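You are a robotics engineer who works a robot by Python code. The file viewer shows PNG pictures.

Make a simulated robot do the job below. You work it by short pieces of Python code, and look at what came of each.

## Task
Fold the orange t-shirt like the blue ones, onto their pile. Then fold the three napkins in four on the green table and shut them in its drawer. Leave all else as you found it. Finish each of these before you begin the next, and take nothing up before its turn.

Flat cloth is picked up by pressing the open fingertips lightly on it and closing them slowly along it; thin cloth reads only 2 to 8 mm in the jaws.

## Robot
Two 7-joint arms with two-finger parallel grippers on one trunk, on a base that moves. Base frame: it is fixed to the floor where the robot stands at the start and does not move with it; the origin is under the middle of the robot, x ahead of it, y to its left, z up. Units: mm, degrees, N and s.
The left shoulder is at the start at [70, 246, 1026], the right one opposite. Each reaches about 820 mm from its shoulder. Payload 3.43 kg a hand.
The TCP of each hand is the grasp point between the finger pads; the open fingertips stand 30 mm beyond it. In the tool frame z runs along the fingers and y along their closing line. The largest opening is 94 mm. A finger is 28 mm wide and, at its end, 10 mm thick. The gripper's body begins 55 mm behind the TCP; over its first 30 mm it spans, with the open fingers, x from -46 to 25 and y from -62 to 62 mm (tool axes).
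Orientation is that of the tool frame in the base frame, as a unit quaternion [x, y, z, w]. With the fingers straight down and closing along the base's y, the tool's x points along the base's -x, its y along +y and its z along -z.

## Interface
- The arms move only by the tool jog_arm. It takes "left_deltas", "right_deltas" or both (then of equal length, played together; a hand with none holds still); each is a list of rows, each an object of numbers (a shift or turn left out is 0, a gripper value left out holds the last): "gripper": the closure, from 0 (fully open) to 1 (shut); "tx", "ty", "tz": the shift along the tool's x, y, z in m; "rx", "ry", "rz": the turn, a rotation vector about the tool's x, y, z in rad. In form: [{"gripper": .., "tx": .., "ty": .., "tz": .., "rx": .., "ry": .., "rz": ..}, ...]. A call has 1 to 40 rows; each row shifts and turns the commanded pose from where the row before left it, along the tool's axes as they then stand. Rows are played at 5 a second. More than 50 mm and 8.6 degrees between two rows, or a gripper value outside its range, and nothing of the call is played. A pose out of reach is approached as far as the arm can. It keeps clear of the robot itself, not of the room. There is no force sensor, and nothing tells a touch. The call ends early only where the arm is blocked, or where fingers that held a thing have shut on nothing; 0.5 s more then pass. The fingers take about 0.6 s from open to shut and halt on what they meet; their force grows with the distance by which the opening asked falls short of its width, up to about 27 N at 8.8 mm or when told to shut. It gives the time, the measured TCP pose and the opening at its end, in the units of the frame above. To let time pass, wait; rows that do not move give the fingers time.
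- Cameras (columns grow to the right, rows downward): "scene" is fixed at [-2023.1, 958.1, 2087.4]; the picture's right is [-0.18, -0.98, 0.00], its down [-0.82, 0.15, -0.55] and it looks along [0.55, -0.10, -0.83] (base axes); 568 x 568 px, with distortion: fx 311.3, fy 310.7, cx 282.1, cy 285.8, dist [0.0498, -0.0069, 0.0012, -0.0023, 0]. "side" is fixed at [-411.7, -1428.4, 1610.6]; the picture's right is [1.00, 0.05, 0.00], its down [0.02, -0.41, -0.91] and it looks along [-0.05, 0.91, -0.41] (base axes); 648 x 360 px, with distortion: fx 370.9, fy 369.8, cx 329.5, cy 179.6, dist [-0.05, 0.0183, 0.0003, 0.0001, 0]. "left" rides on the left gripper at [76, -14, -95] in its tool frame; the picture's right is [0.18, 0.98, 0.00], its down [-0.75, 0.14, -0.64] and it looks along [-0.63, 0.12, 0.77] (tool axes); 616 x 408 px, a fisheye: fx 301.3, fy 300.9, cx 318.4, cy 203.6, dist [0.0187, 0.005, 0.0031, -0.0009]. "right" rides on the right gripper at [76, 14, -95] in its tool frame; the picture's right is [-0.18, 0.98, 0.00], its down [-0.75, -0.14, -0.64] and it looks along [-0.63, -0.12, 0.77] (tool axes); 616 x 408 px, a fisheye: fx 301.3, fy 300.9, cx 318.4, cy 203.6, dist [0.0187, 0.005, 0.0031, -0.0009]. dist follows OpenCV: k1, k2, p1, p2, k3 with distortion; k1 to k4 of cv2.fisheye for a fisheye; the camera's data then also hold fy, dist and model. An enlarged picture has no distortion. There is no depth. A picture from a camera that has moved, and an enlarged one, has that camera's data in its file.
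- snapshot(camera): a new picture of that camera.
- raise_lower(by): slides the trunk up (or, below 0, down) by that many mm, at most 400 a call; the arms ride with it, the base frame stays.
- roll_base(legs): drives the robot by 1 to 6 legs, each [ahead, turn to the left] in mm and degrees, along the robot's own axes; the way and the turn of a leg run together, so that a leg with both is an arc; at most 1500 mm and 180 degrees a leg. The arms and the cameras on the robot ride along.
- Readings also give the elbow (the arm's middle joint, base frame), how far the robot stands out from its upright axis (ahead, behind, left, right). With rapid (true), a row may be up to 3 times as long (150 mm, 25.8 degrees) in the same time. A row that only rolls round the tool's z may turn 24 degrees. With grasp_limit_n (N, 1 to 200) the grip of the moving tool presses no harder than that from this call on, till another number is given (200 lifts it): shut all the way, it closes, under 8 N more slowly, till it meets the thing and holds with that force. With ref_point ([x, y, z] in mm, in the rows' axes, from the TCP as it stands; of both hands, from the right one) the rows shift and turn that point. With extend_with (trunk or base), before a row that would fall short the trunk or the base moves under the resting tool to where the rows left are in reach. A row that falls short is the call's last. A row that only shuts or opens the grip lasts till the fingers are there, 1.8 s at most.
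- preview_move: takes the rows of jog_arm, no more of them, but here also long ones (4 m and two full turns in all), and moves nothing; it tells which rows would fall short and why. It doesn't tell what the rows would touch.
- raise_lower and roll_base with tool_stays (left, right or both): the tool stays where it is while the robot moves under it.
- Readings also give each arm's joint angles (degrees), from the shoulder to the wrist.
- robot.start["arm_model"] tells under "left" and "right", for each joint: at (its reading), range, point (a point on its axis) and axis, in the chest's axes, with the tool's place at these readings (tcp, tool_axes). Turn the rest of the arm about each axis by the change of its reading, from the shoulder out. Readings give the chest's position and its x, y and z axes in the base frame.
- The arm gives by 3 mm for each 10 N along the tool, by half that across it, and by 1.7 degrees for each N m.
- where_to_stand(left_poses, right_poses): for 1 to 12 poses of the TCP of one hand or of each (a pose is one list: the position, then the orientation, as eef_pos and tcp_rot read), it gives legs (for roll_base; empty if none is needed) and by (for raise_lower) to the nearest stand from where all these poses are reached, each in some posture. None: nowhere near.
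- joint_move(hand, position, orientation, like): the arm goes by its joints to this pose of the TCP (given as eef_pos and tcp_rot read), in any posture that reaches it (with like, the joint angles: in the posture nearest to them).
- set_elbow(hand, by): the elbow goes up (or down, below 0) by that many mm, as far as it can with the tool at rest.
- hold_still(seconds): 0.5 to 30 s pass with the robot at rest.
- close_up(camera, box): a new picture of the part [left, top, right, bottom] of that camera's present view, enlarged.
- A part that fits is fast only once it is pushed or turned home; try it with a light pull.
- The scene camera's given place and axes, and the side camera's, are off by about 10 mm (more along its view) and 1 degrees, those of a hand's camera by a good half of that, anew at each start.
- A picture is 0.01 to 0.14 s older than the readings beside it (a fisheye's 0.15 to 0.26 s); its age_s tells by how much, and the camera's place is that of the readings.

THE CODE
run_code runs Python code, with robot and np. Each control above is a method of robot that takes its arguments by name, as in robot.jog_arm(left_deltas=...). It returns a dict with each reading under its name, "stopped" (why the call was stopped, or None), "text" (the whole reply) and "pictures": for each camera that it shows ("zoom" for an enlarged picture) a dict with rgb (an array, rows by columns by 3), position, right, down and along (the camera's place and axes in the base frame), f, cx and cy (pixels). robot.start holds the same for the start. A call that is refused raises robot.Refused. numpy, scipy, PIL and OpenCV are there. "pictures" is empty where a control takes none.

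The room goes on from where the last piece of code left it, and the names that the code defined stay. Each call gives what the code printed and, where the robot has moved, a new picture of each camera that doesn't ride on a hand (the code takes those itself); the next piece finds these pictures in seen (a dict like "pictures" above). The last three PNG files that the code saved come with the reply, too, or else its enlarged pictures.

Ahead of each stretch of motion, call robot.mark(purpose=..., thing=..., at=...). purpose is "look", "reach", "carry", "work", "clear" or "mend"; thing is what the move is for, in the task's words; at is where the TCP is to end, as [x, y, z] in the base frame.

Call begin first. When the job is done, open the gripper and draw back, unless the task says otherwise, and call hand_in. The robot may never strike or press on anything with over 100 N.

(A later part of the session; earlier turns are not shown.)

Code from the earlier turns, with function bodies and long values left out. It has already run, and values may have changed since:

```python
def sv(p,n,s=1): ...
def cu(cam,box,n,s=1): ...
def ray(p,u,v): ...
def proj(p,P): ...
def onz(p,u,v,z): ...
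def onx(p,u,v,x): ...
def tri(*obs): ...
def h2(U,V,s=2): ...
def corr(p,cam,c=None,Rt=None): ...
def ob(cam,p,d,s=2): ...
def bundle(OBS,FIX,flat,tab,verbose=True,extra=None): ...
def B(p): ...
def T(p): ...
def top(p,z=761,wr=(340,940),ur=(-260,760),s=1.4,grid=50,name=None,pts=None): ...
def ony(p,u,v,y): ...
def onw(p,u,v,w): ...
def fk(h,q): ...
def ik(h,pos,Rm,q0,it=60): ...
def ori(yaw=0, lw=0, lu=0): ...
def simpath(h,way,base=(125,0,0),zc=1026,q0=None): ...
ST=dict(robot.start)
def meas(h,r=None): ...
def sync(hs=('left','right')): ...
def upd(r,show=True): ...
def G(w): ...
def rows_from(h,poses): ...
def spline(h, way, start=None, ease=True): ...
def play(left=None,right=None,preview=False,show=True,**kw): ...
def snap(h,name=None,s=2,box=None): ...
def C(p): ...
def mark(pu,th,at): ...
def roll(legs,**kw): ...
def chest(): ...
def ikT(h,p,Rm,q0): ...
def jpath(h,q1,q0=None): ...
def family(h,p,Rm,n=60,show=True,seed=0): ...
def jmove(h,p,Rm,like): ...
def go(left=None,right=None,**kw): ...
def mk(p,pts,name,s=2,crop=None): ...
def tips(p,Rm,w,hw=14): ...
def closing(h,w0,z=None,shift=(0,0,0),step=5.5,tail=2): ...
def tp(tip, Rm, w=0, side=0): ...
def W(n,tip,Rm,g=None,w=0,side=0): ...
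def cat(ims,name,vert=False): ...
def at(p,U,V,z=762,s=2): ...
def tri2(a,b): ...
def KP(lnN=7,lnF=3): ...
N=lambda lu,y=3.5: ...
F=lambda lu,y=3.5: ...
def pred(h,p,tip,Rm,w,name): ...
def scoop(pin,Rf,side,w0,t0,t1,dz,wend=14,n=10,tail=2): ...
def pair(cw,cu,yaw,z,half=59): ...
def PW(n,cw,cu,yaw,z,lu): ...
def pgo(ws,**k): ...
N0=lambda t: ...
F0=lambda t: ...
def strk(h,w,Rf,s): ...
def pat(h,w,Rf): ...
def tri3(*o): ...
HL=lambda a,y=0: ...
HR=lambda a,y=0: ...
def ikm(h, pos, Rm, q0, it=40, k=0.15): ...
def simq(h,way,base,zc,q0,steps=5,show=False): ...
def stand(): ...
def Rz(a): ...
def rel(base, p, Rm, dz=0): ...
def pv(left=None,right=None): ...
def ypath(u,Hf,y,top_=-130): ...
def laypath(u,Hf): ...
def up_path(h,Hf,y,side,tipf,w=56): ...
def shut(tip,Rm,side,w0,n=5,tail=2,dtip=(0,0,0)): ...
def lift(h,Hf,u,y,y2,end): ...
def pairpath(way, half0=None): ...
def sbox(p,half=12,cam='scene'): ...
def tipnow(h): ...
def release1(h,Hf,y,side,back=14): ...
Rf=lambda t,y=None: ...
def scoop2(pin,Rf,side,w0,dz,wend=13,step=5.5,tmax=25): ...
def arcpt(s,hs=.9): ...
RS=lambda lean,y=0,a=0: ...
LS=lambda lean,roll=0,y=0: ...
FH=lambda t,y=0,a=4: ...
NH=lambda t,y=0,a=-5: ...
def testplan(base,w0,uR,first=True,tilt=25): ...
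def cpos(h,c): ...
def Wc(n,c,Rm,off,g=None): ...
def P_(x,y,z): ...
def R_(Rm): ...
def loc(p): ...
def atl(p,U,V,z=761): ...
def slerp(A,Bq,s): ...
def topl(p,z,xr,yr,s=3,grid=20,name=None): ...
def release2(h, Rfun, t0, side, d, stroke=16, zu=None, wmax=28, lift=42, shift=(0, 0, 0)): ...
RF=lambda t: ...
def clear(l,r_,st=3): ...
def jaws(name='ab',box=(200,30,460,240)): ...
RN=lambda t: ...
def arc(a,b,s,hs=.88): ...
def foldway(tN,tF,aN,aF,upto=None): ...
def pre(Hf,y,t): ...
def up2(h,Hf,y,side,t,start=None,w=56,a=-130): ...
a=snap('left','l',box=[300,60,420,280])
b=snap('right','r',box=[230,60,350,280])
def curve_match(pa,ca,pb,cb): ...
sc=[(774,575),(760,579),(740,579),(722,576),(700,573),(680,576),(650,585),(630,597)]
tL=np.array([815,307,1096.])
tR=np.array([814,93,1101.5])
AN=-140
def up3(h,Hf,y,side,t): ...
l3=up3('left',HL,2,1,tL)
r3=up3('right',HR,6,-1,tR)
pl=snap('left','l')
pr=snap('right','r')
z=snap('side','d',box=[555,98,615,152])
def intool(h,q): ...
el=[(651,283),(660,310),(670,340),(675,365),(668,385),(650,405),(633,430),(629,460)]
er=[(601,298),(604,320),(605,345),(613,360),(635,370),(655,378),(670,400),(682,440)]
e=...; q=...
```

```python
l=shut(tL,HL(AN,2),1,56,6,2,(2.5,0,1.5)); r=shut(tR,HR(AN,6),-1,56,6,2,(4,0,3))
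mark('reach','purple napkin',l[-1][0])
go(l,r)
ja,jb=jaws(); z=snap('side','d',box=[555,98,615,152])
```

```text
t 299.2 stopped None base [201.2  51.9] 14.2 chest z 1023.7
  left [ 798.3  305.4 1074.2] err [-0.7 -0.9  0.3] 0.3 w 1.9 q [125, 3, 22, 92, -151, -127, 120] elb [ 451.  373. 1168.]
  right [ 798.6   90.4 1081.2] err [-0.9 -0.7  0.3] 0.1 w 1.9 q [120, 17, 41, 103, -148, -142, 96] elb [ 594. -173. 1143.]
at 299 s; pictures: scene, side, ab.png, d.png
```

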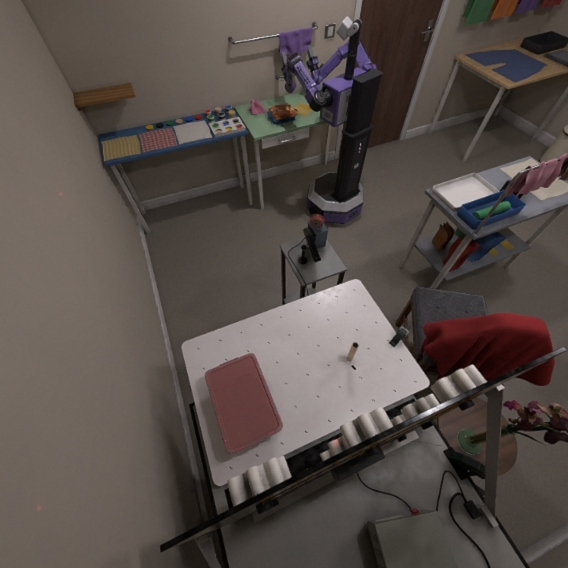

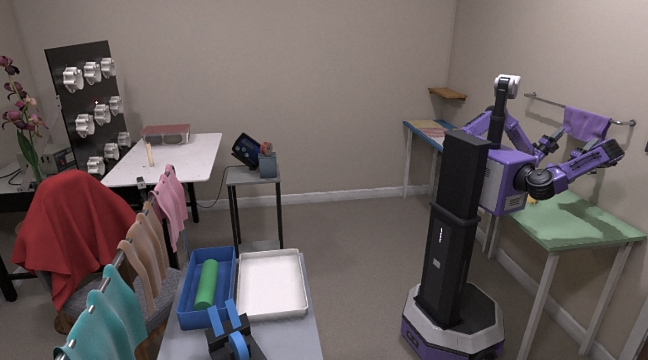

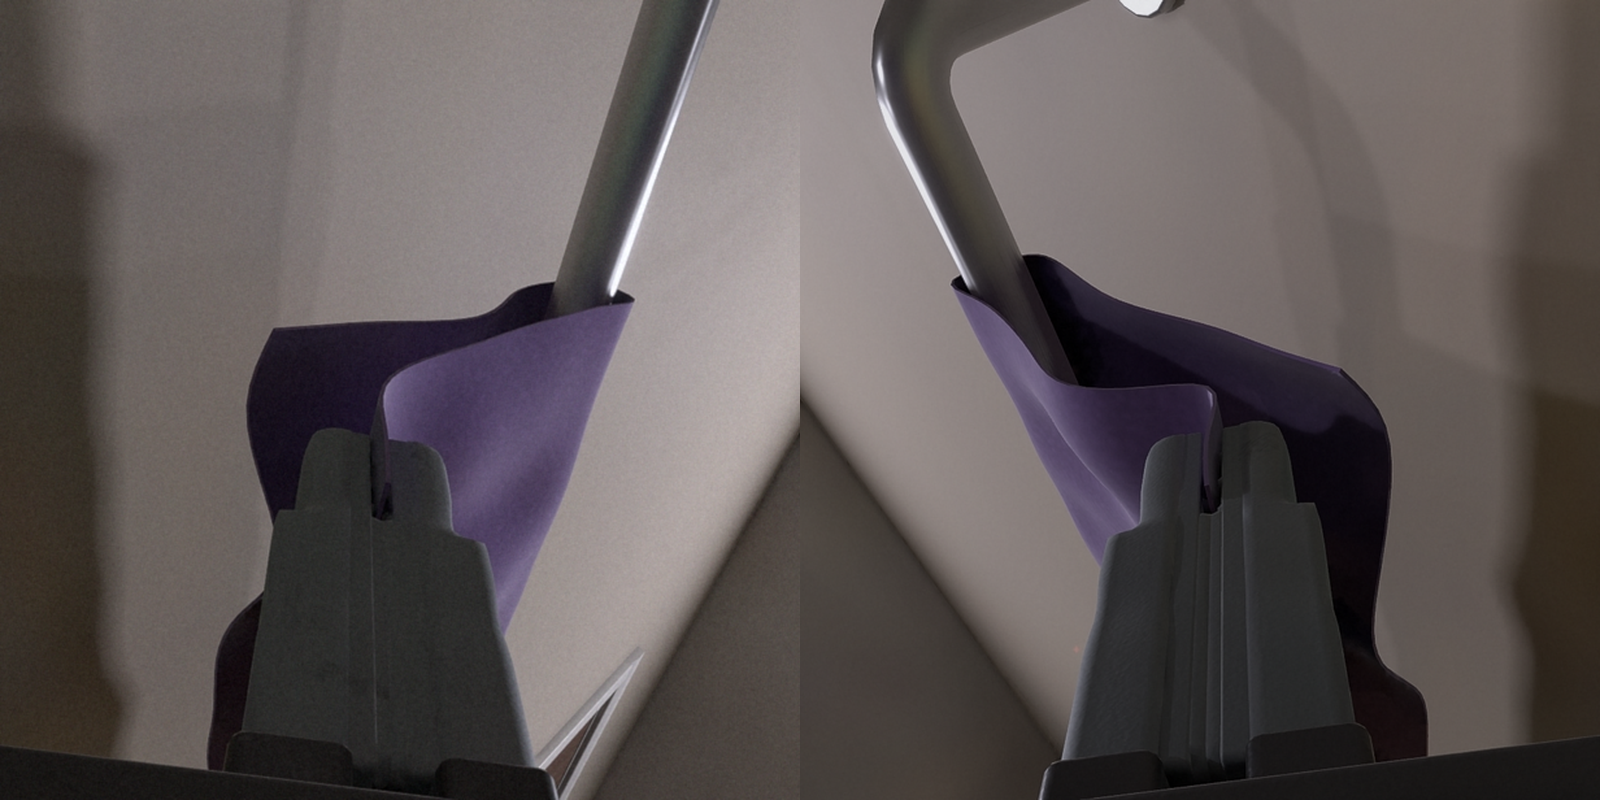

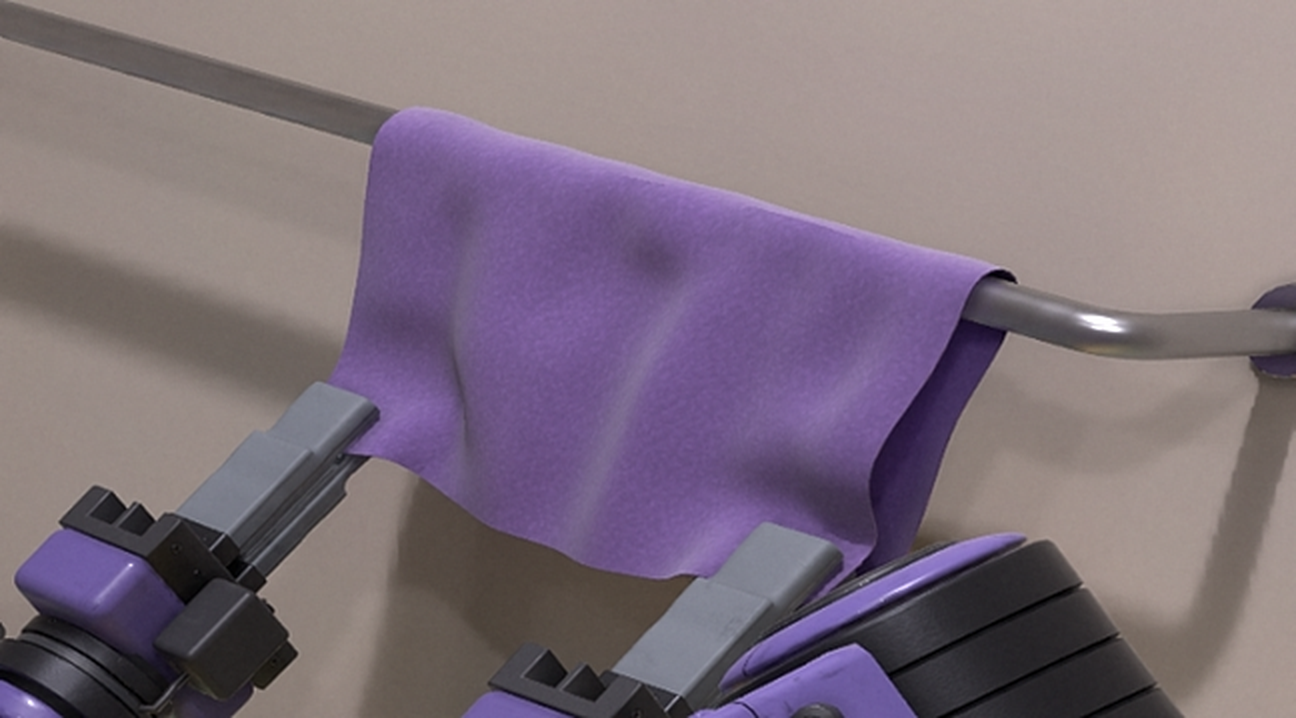

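```python
def onjaw(h,p,U,V,y=0):
    o,d=ray(C(p),*h2(U,V,2)); o=T(o); d=T(d); P,Rm=meas(h); o=Rm.T@(o-P); d=Rm.T@d; return (o+d*(y-o[1])/d[1]).round(1)
print(onjaw('left',ja,387*1.54,482*1.54),onjaw('right',jb,408*1.54,485*1.54))
l,r=pairpath([(5,792,200,1128,0,108,-116,3,6),(6,742,198,1210,1,109,-84,6,10),(5,688,192,1280,3,110,-64,8,12),(5,622,180,1322,7,110,-52,12,14),(4,585,168,1322,11,110,-45,14,14)])
play(l,r,preview=True)
mark('carry','purple napkin',l[-1][0])
go(l,r)
z=snap('side','d',box=[505,65,625,165]); zs=snap('scene','s',box=[255,0,355,100]); ja,jb=jaws(box=(150,0,510,330))
```

```text
[13.2  0.  15.3] [13.8  0.  10.2]
left_deltas 25 rows, max 20.6 5.8
right_deltas 25 rows, max 20.3 5.8
every row is in reach
t 304.9 stopped None base [201.2  51.9] 14.2 chest z 1024.2
  left [ 541.9  270.3 1343. ] err [-1.5 -0.6 -0.2] 0.1 w 1.9 q [160, 32, 88, 85, -24, -128, 10] elb [ 263.  455. 1269.]
  right [ 584.7   53.5 1343.2] err [-0.7 -1.3 -0. ] 0.1 w 1.9 q [160, 27, 90, 83, -22, -130, 16] elb [ 446. -249. 1278.]
at 308 s; pictures: scene, side, d.png, s.png, ab.png
```

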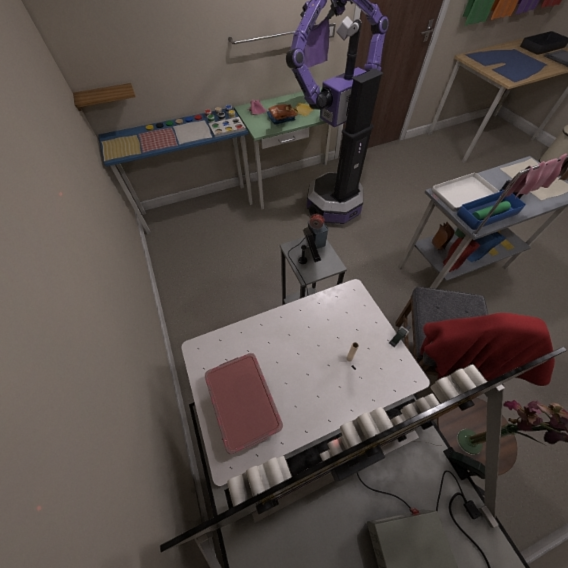

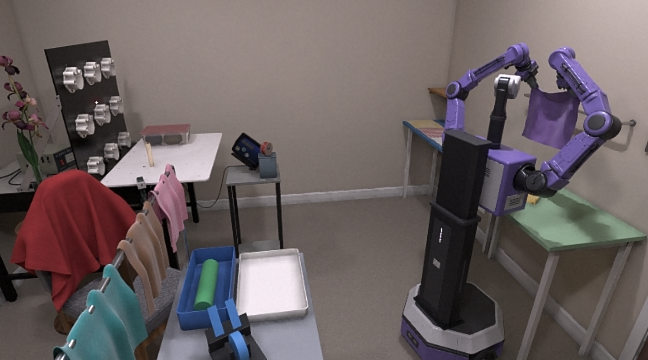

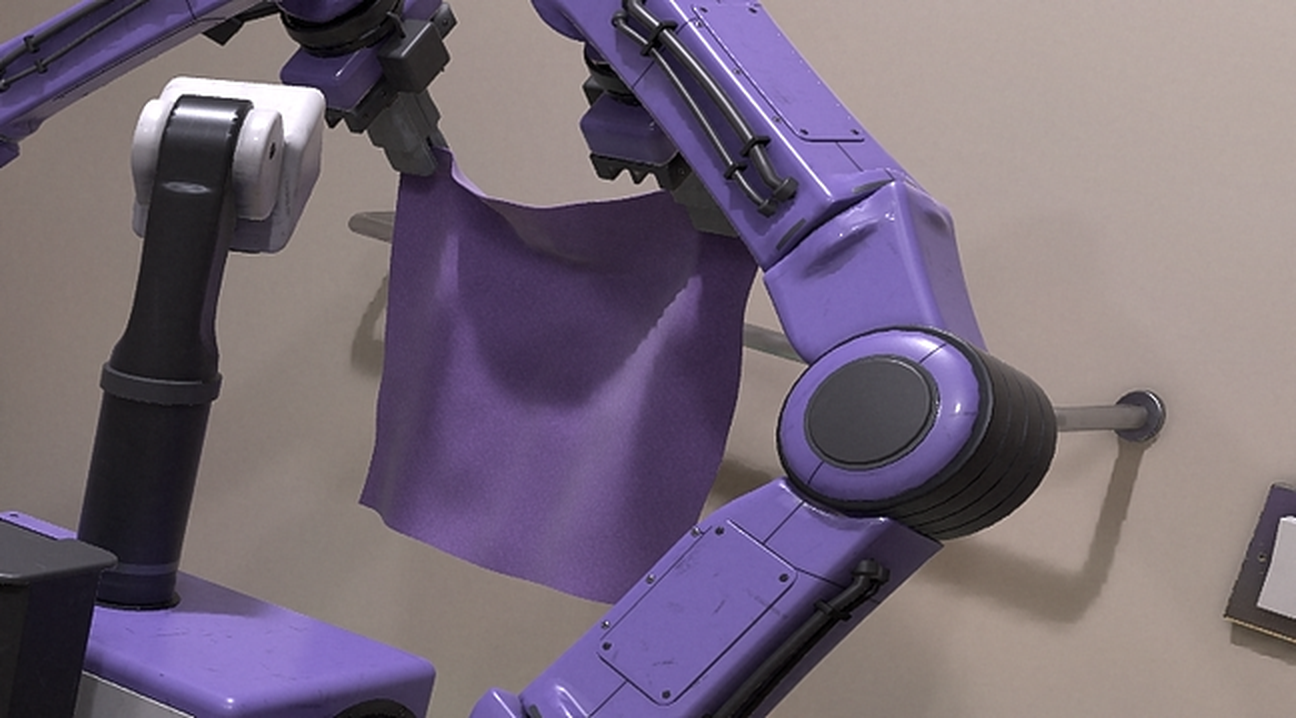

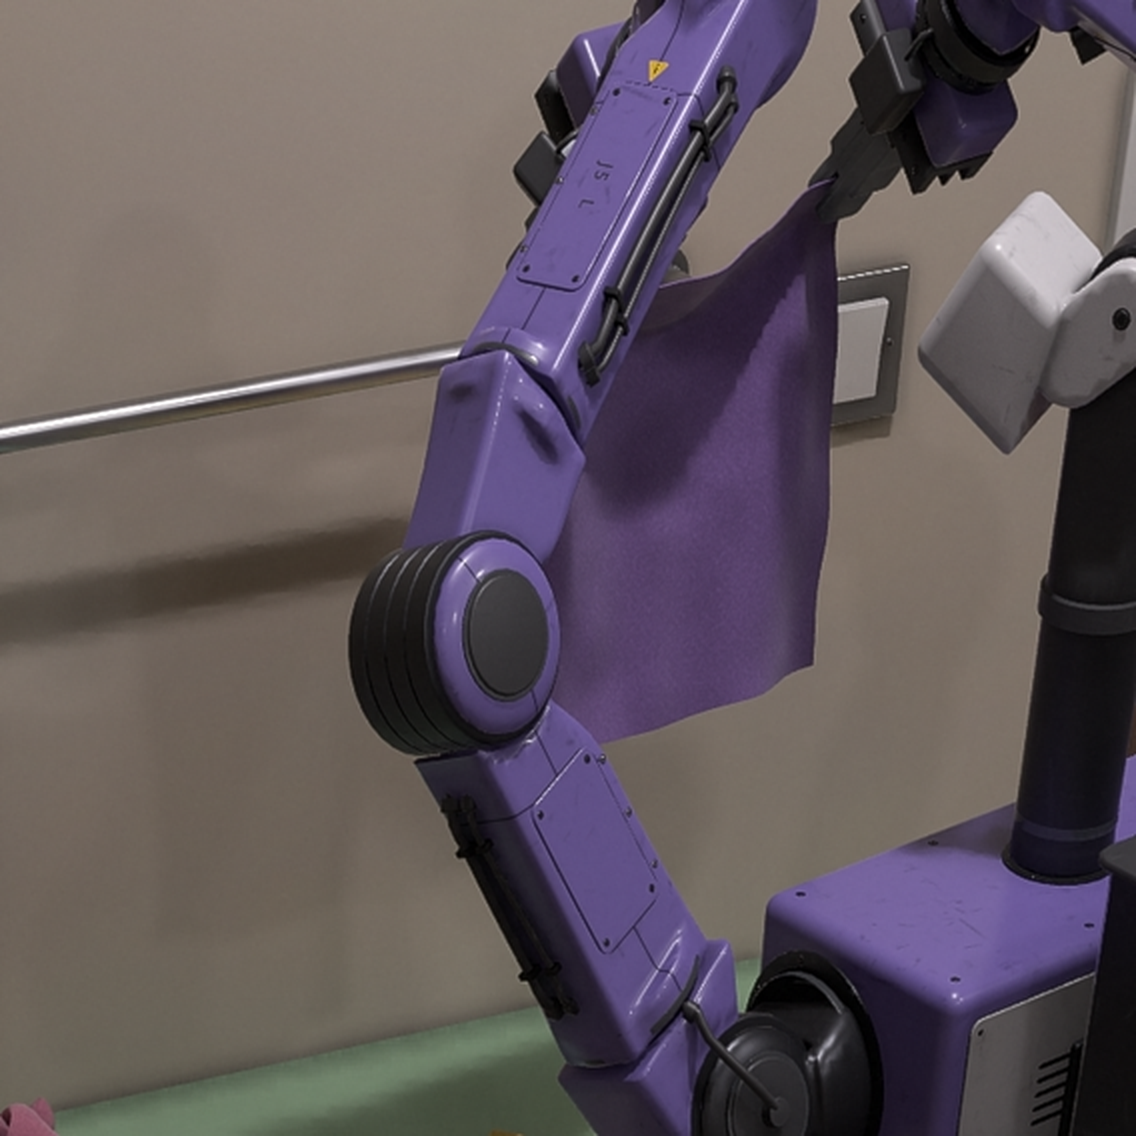

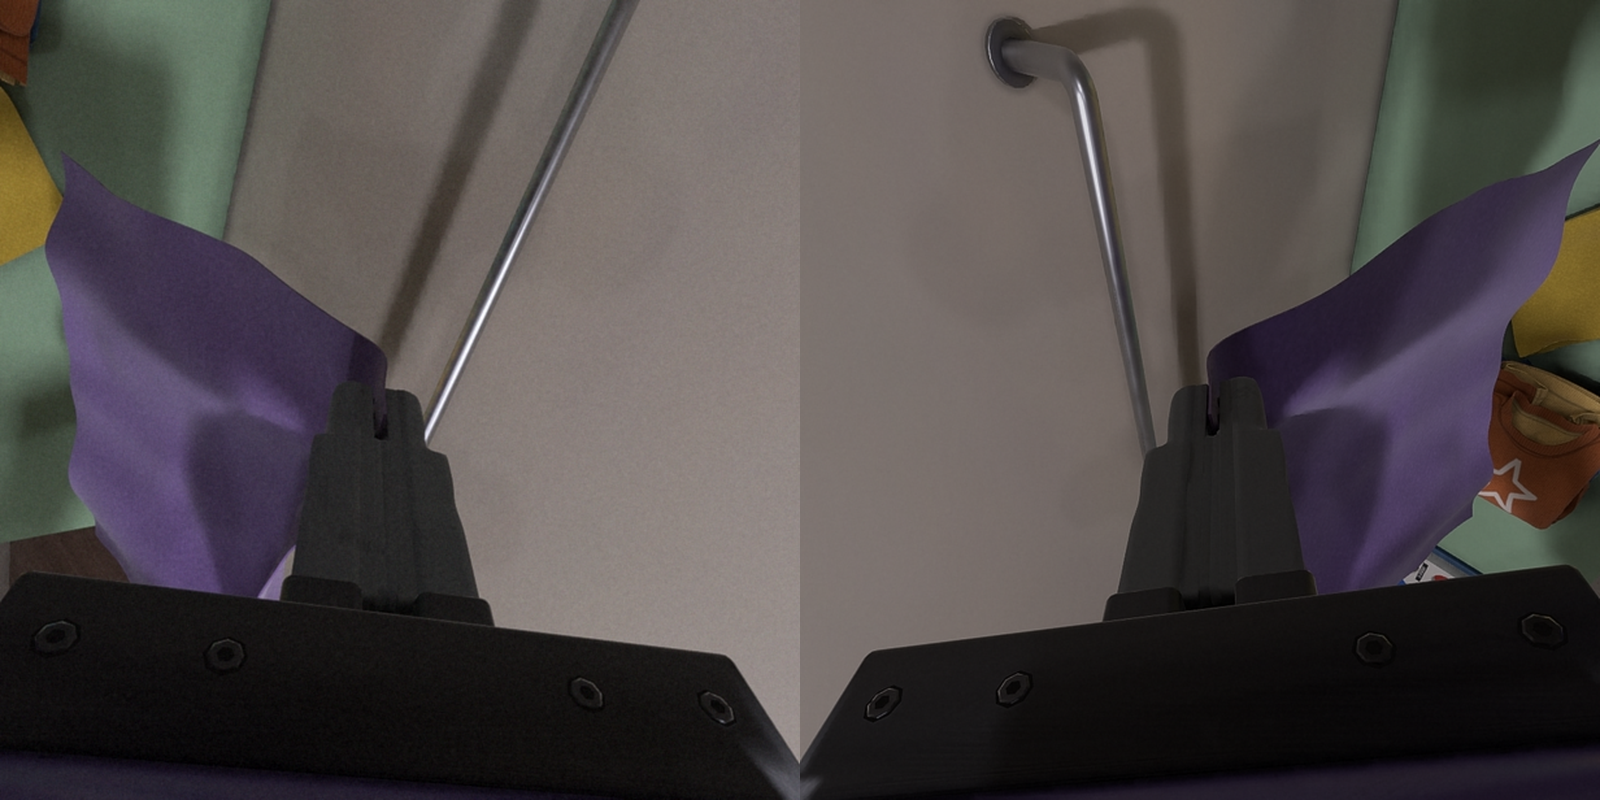

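```python
cL=np.array([14,0,14.5]); cR=np.array([14,0,11.])
q1=tri2((ja,63*1.54,152*1.54),(z,360,502)); q2=tri2((jb,799*1.54,141*1.54),(zs,813,665)); print(q1,q2,cpos('left',cL),cpos('right',cR),np.linalg.norm(q1[0]-q2[0]))
for hd in(-8,-10,-12):
    Fq=[201.2,51.9,hd]; print(hd,[(Rz(hd)@[x,y,0]+[201.2,51.9,0])[:2].round(0).tolist() for x,y in((405,105),(545,105),(405,-170),(545,-170),(405,-33),(545,-33))])
```

```text
(array([ 580.1,  295.8, 1072.7]), [7.9, 7.9]) (array([ 598.1,   39.7, 1075.6]), [5.5, 5.5]) [ 550.   286.9 1333. ] [ 596.3   43.2 1335.4] 256.74816455040144
-8 [[617.0, 100.0], [756.0, 80.0], [579.0, -173.0], [717.0, -192.0], [598.0, -37.0], [736.0, -57.0]]
-10 [[618.0, 85.0], [756.0, 61.0], [571.0, -186.0], [708.0, -210.0], [594.0, -51.0], [732.0, -75.0]]
-12 [[619.0, 70.0], [756.0, 41.0], [562.0, -199.0], [699.0, -228.0], [590.0, -65.0], [727.0, -94.0]]
at 308 s; pictures: none, as the robot has not moved
```

```python
mark('carry','purple napkin',[620,20,1343])
r=roll([[0,-22.2]])
FR=list(stand()); print(FR, loc(cpos('left',cL)),loc(cpos('right',cR)))
def zlay(pts,yc,half,pitch):
    # pts: (n, x, z) of the held corners in the local frame
    l=spline('left',[Wc(n,P_(x,yc+half,z),R_(HL(a)),cL) for (n,x,z),a in zip(pts,pitch)])
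    r=spline('right',[Wc(n,P_(x,yc-half,z),R_(HR(a)),cR) for (n,x,z),a in zip(pts,pitch)])
    return l,r
pts=[(6,384,1180),(6,388,1052),(2,407,1035),(3,450,1008),(4,512,947),(4,562,898),(2,538,892),(4,482,874)]
l,r=zlay(pts,-32,133,[-30,-18,-16,-14,-12,-12,-14,-18])
play(l,r,preview=True)
for h,x in(('left',l),('right',r)): simq(h,[(q[0],q[1]) for q in x[2::4]],stand(),1025,ST[h+'_joint angles'],3,True)
```

```text
t 310.9 stopped None base [199.7  48.4] -7.2 chest z 1024.2
  left [ 599.5  128.1 1342.7] err [0. 0. 0.] 0.0 w 1.9 q [160, 32, 87, 85, -24, -128, 10] elb [ 408.  404. 1269.]
  right [ 558.3  -88.8 1342.7] err [0. 0. 0.] 0.0 w 1.9 q [160, 27, 90, 83, -22, -130, 16] elb [ 318. -319. 1278.]
[np.float64(199.66886554411724), np.float64(48.40944259465547), -7.199999999999999] [ 397.   143.1 1332.4] [ 380.6 -105.2 1334.9]
left_deltas 31 rows, max 31.0 2.5
right_deltas 31 rows, max 32.8 2.5
every row is in reach
left [ 591.  105. 1277.] err 0.1 [ 149.   34.   97.   94.  -20. -135.   25.] marg 21.0 1 elbow [ 447.  402. 1247.] wrist [ 476.  120. 1427.]
left [ 585.   87. 1169.] err 0.0 [ 140.   37.   95.  109.  -22. -126.   30.] marg 30.0 1 elbow [ 475.  412. 1219.] wrist [ 496.   99. 1337.]
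left [ 589.   87. 1080.] err 0.0 [ 131.   40.   93.  118.  -28. -119.   30.] marg 26.0 4 elbow [ 502.  422. 1184.] wrist [ 524.   95. 1258.]
left [ 623.   83. 1041.] err 0.0 [ 123.   39.   91.  114.  -33. -117.   26.] marg 30.0 4 elbow [ 523.  414. 1159.] wrist [ 573.   89. 1224.]
left [685.  75. 993.] err 0.2 [ 115.   36.   88.  105.  -43. -112.   16.] marg 39.0 4 elbow [ 546.  398. 1129.] wrist [ 643.   80. 1178.]
left [747.  67. 932.] err 0.2 [ 106.   31.   85.   94.  -53. -106.    6.] marg 50.0 4 elbow [ 567.  376. 1095.] wrist [ 708.   72. 1118.]
left [741.  68. 906.] err 0.0 [ 104.   33.   84.   99.  -60. -102.    7.] marg 45.0 4 elbow [ 567.  384. 1083.] wrist [ 695.   74. 1090.]
left [684.  75. 888.] err 0.0 [105.  39.  82. 115. -66. -99.  18.] marg 29.0 4 elbow [ 556.  410. 1083.] wrist [ 626.   82. 1068.]
right [ 557. -123. 1275.] err 0.0 [ 148.   37.   98.   97.  -18. -138.   26.] marg 22.0 1 elbow [ 346. -370. 1239.] wrist [ 442. -109. 1426.]
right [ 556. -149. 1166.] err 0.0 [ 138.   48.   97.  114.  -21. -131.   27.] marg 30.0 4 elbow [ 352. -418. 1188.] wrist [ 468. -138. 1333.]
right [ 560. -149. 1076.] err 0.0 [ 128.   52.   95.  123.  -27. -124.   26.] marg 21.0 4 elbow [ 367. -433. 1151.] wrist [ 496. -141. 1255.]
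right [ 594. -154. 1037.] err 0.1 [ 122.   51.   91.  119.  -33. -120.   21.] marg 25.0 4 elbow [ 385. -430. 1136.] wrist [ 545. -147. 1220.]
right [ 656. -161.  989.] err 0.1 [ 114.   47.   88.  110.  -43. -114.   11.] marg 34.0 4 elbow [ 414. -419. 1113.] wrist [ 614. -156. 1175.]
right [ 718. -169.  929.] err 0.2 [ 105.   42.   86.   99.  -54. -106.    1.] marg 45.0 4 elbow [ 444. -402. 1084.] wrist [ 679. -164. 1115.]
right [ 712. -168.  903.] err 0.0 [ 102.   44.   85.  103.  -61. -102.    2.] marg 41.0 4 elbow [ 439. -410. 1072.] wrist [ 666. -163. 1087.]
right [ 656. -161.  884.] err 0.0 [103.  51.  84. 120. -68. -99.  11.] marg 24.0 4 elbow [ 412. -434. 1067.] wrist [ 597. -154. 1065.]
at 312 s; pictures: scene, side
```

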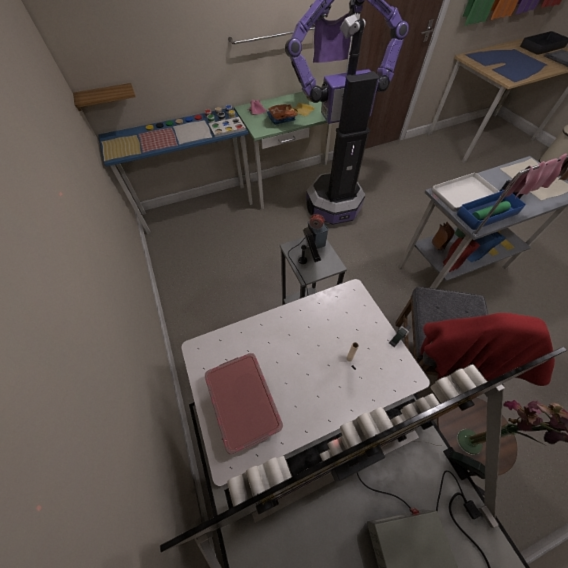

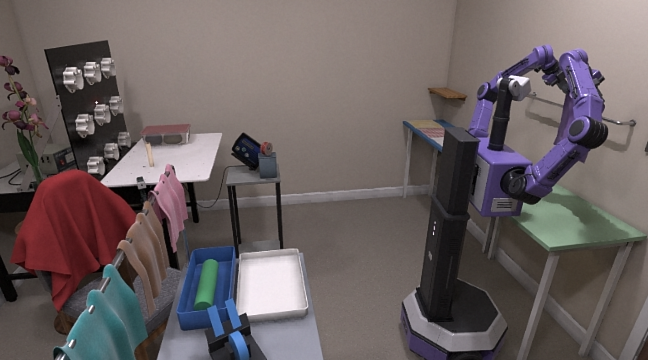

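```python
l,r=zlay([(6,384,1190),(7,388,1062)],-32,128.5,[-30,-16])
mark('carry','purple napkin',l[-1][0])
go(l,r)
z=snap('side','d',box=[535,120,645,230]); zs=snap('scene','s',box=[290,45,370,125]); pl=snap('left','l'); pr=snap('right','r')
```

```text
t 315.5 stopped None base [199.8  48.4] -7.2 chest z 1024.5
  left [ 591.7   82.7 1075.9] err [ 0.7  0.6 -0. ] 0.2 w 1.9 q [141, 38, 80, 115, -25, -109, 20] elb [ 478.  417. 1215.]
  right [ 563.5 -144.7 1072. ] err [ 0.3  0.5 -0.6] 0.3 w 1.9 q [140, 50, 80, 120, -24, -115, 17] elb [ 347. -422. 1182.]
at 316 s; pictures: scene, side, s.png, l.png, r.png
```

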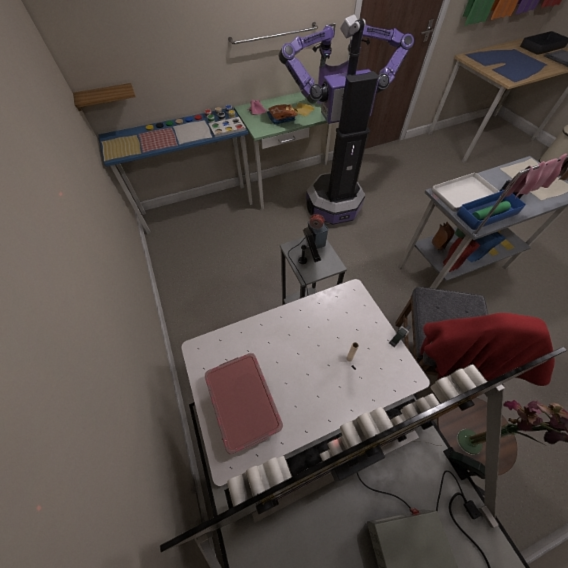

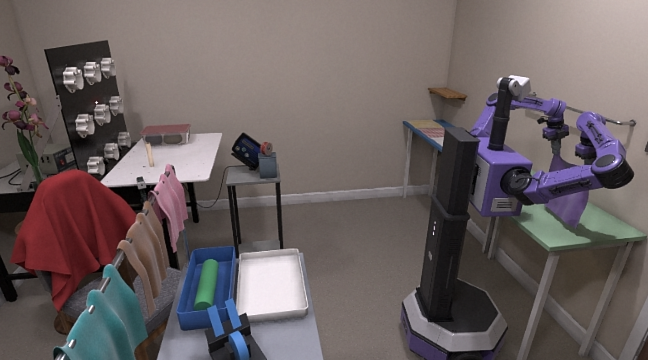

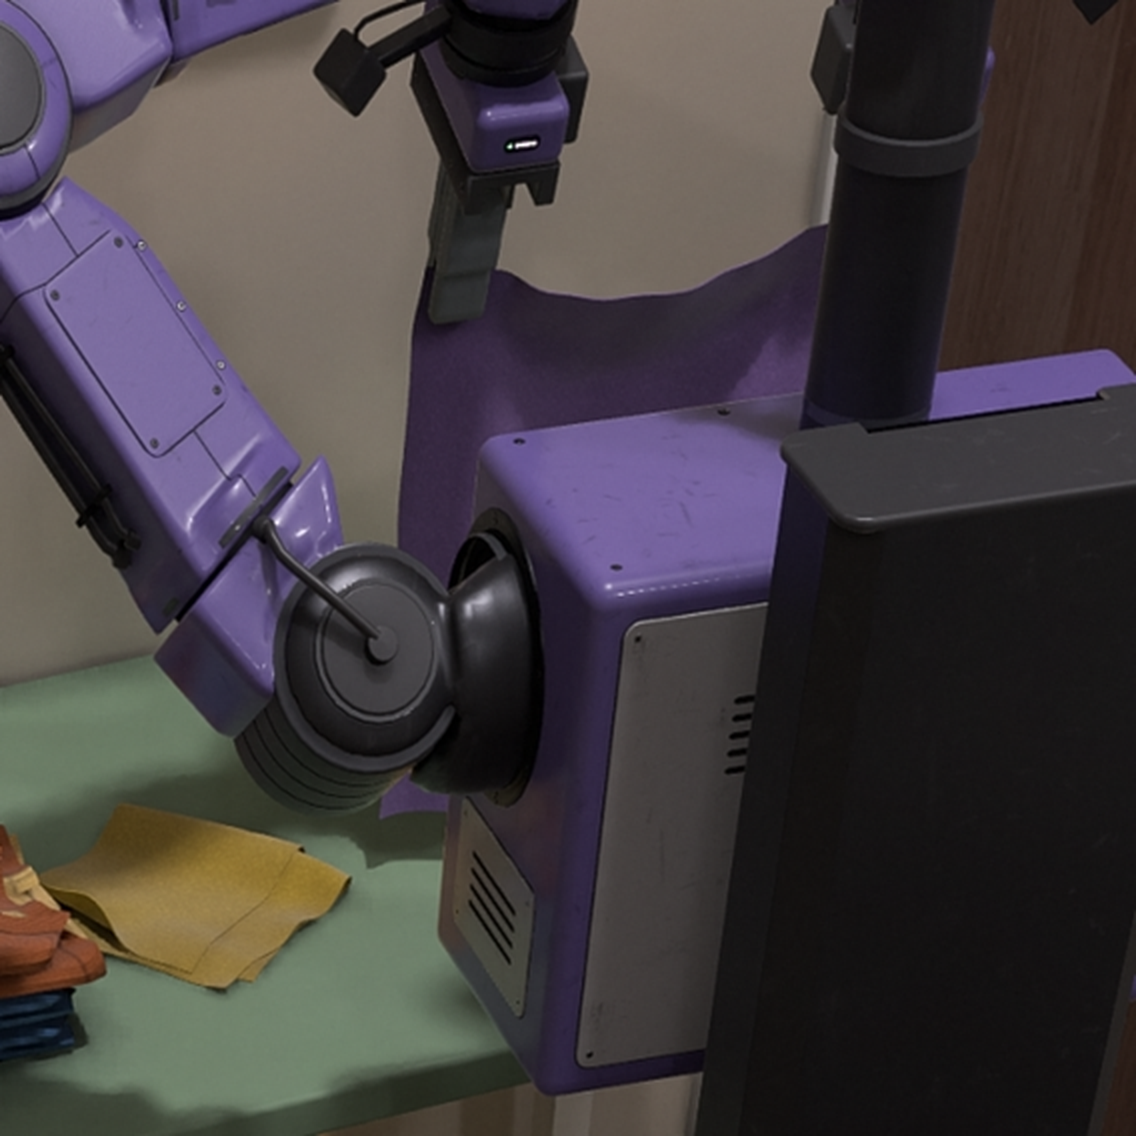

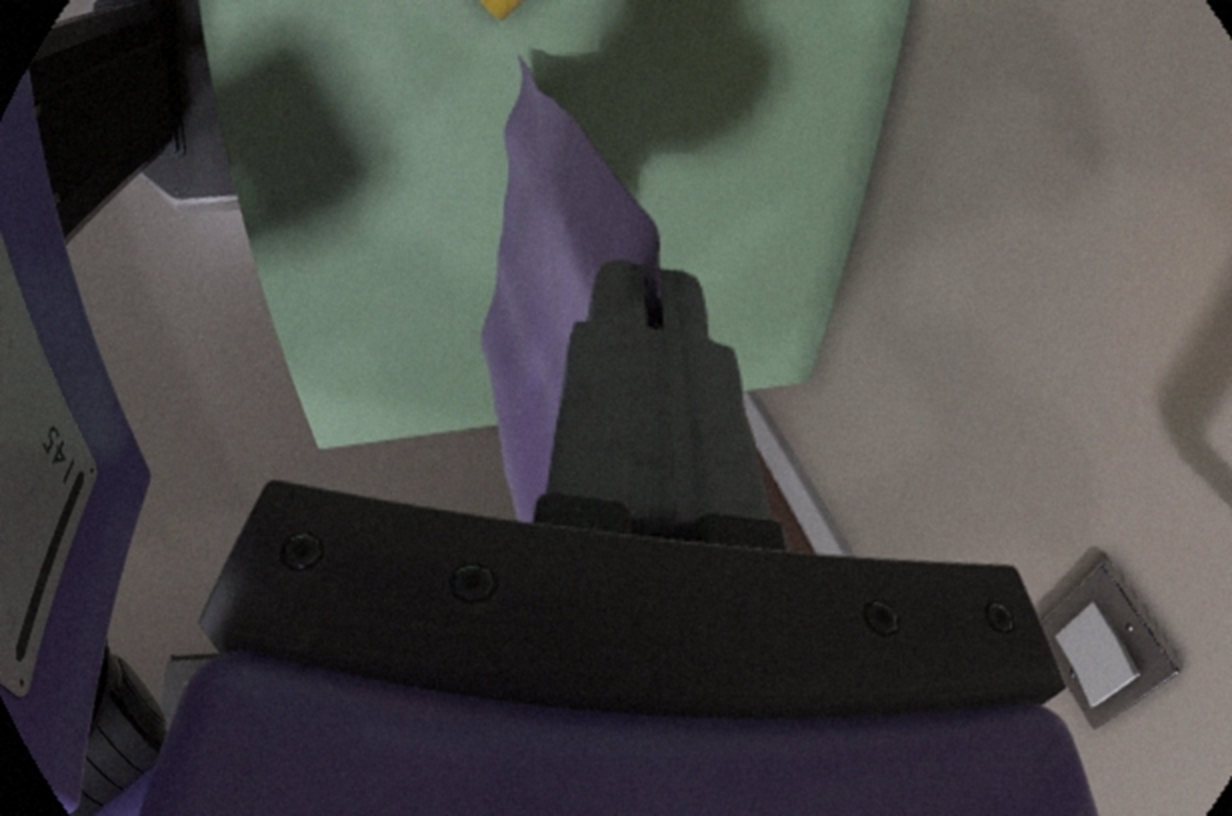

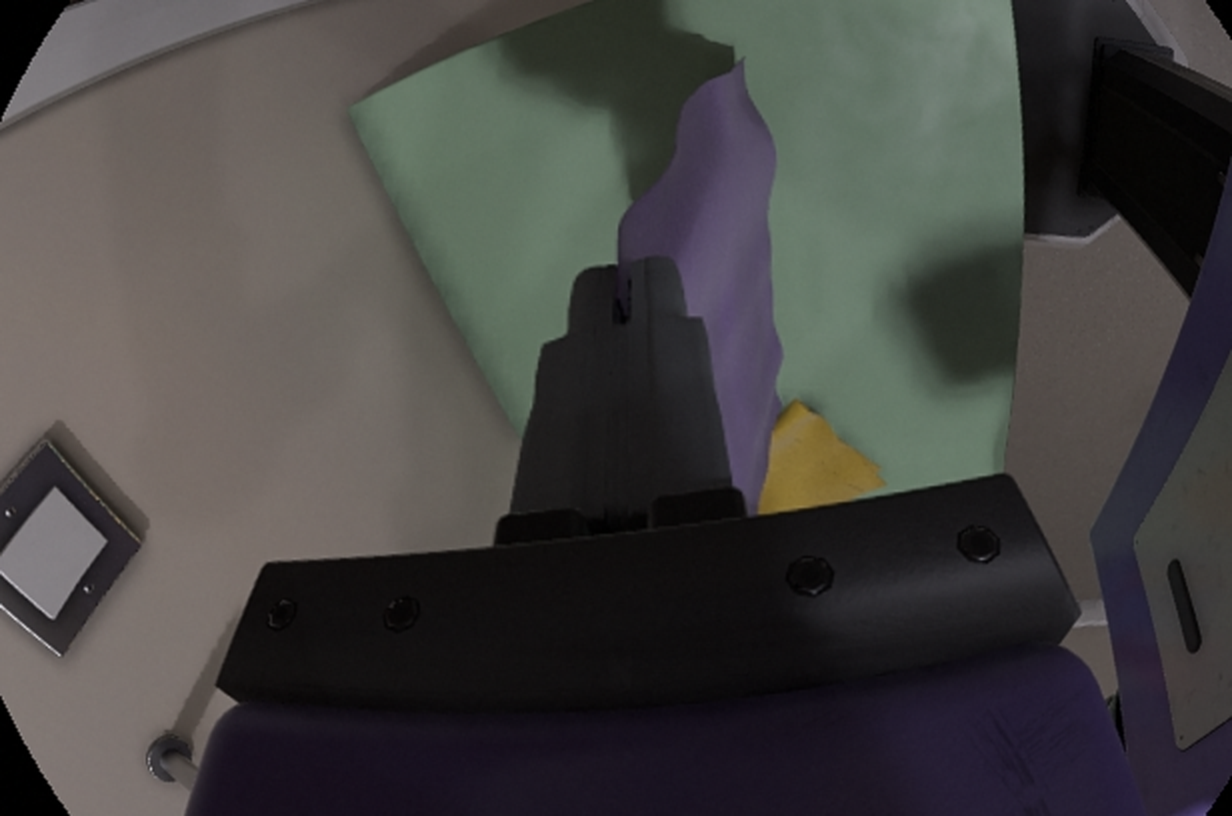

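```python
q1=tri2((pl,520,57),(zs,381,817)); print(loc(q1[0]),q1[1]); sv(z,'d',2)
print(atl(pr,744,57,q1[0][2]))
```

```text
[388.2 103.6 792.1] [0.9, 0.9]
[ 395.3 -165.1  792.1]
at 316 s; pictures: d.png
```

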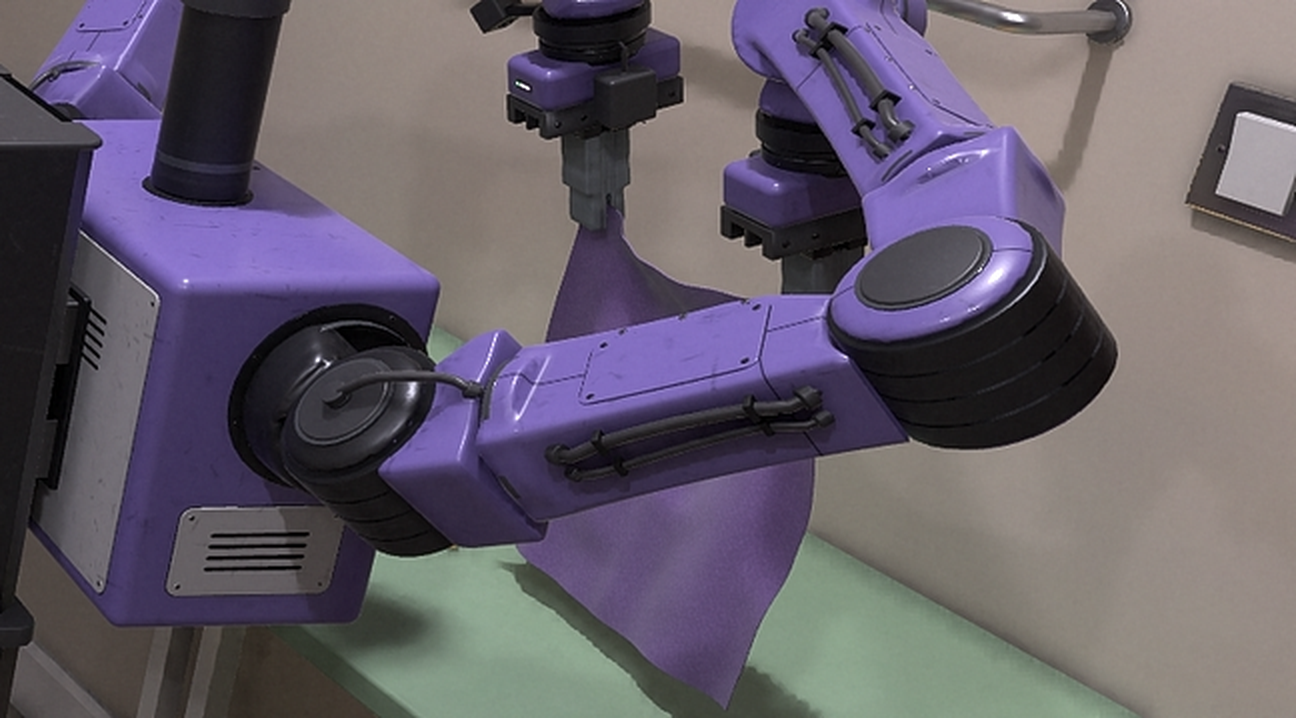

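```python
l,r=zlay([(3,407,1031),(3,450,1004),(4,512,944),(4,560,896),(2,537,890),(4,482,872)],-32,133,[-16,-14,-12,-12,-14,-18])
mark('work','purple napkin',l[-1][0])
go(l,r)
z=snap('side','d',box=[545,165,635,245]); pl=snap('left','l'); pr=snap('right','r')
```

```text
t 320.6 stopped None base [199.8  48.4] -7.2 chest z 1023.9
  left [685.   74.6 886. ] err [ 0.6 -0.3  0.2] 0.3 w 1.9 q [115, 37, 72, 116, -65, -89, 14] elb [ 549.  405. 1120.]
  right [ 656.  -160.9  882.8] err [0.4 0.5 0.3] 0.2 w 1.9 q [111, 50, 74, 120, -67, -93, 8] elb [ 408. -428. 1092.]
at 321 s; pictures: scene, side, d.png, l.png, r.png
```

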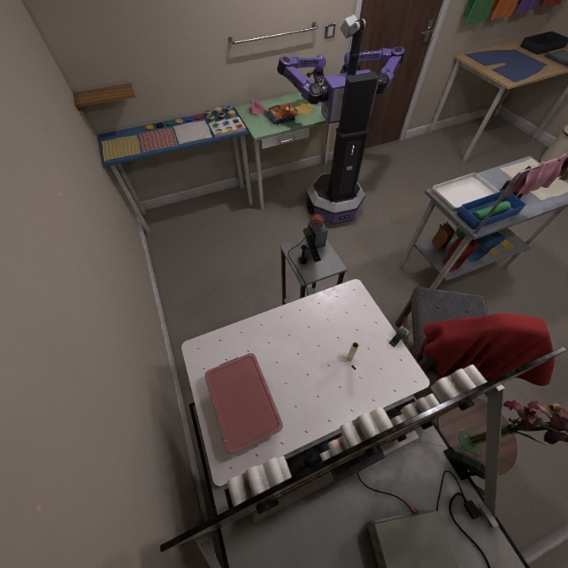

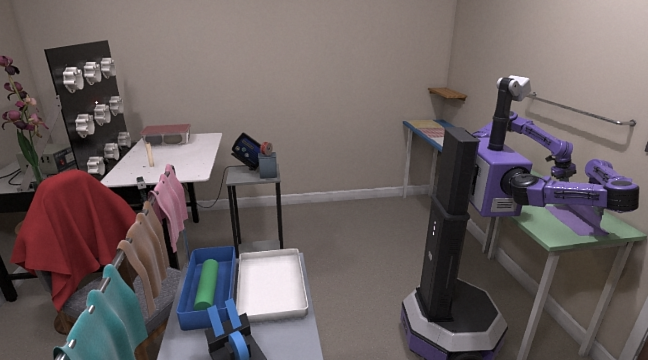

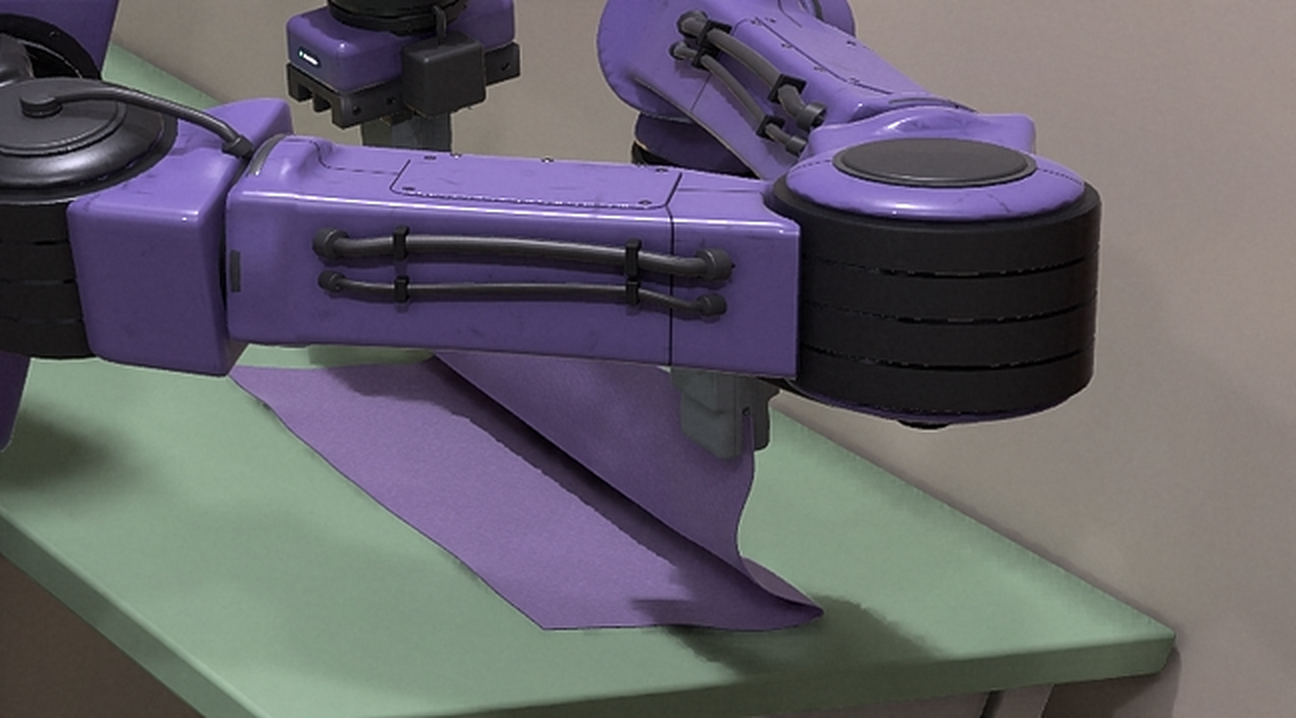

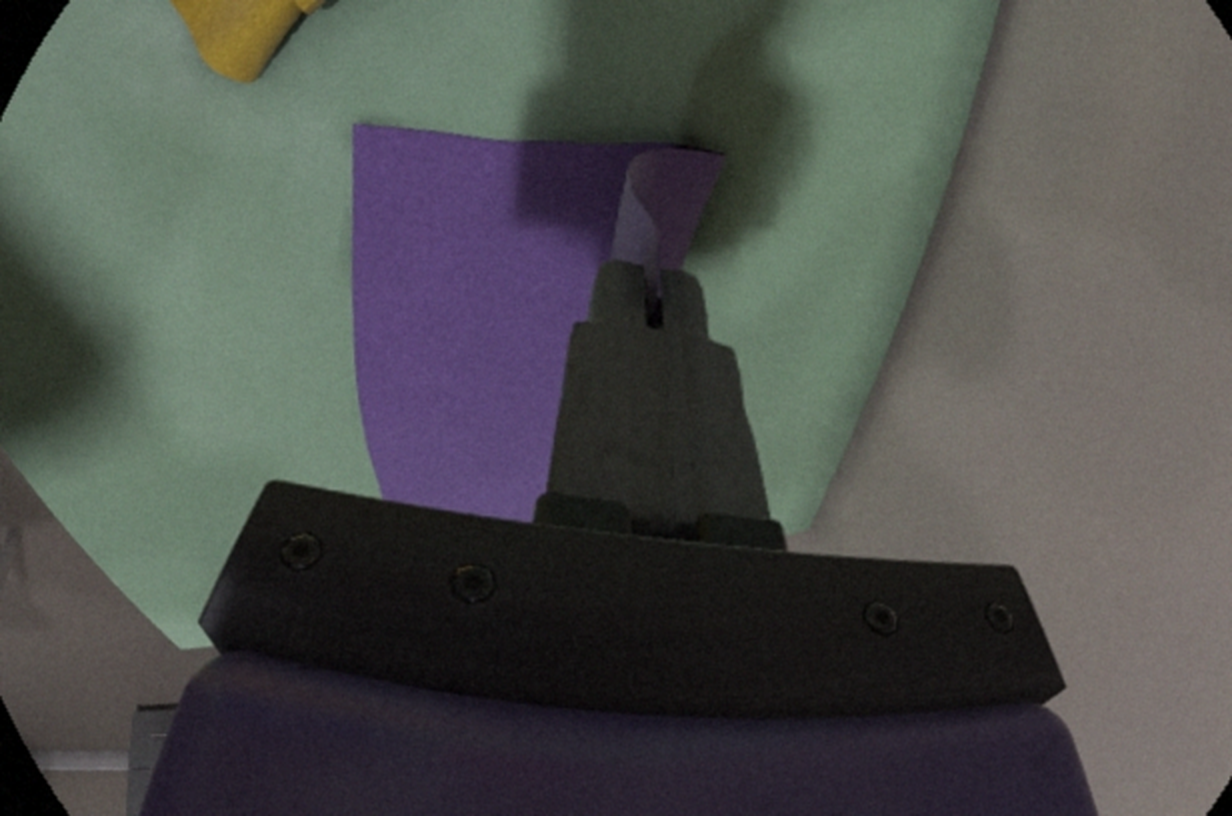

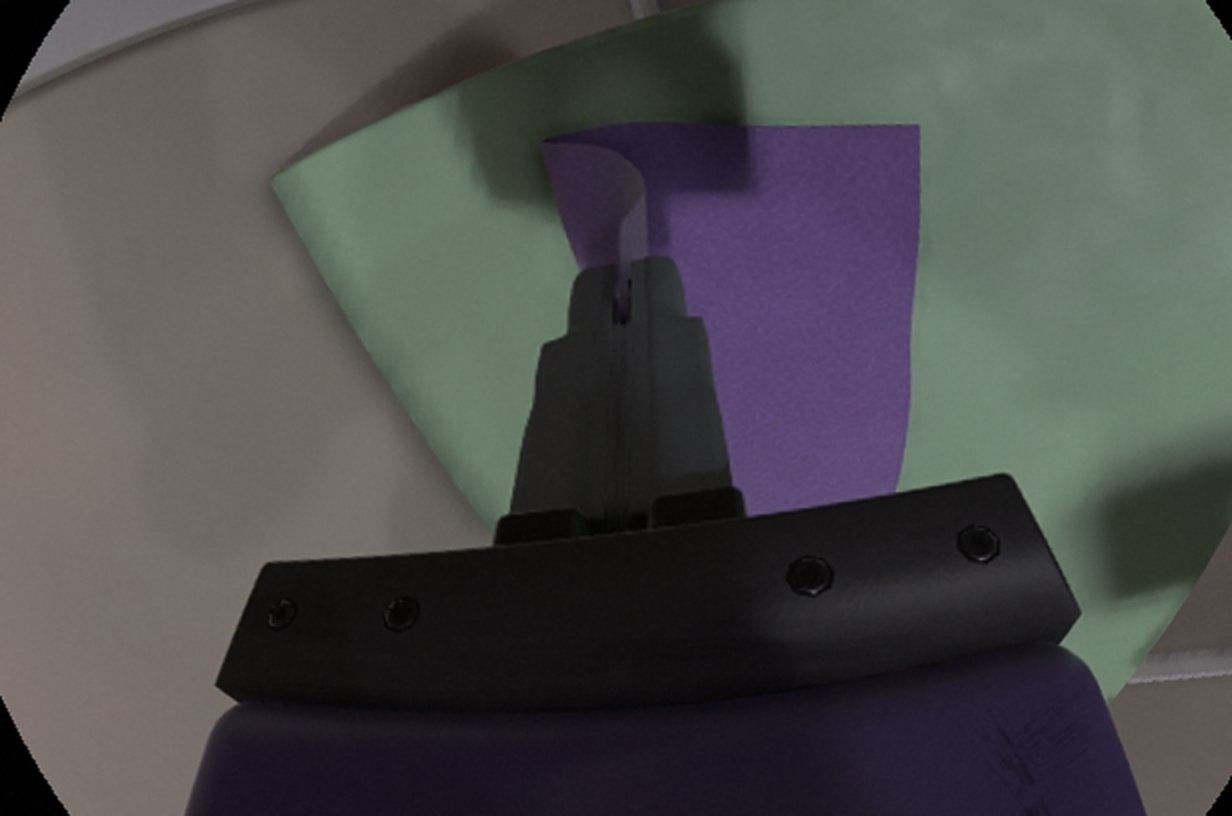

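```python
print(atl(pl,355,124),atl(pl,725,154,766),atl(pr,919,125),atl(pr,541,141,766))
print([atl(pl,*x) for x in((353,250),(357,380),(382,495))],[atl(pr,*x) for x in((918,240),(911,380),(897,488))])
a=topl(pl,761,(360,580),(-200,140),2.2); b=topl(pr,761,(360,580),(-200,140),2.2); cat([a,b],'ab')
```

```text
[413.4 105.5 761. ] [549.1 103.8 766. ] [ 414.2 -169.   761. ] [ 551.  -172.2  766. ]
[array([411.5,  57.4, 761. ]), array([408.3,  -4.2, 761. ]), array([412.2, -79.7, 761. ])] [array([ 413.1, -125.4,  761. ]), array([410.4, -59.2, 761. ]), array([408.9,  11.2, 761. ])]
at 321 s; pictures: ab.png
```

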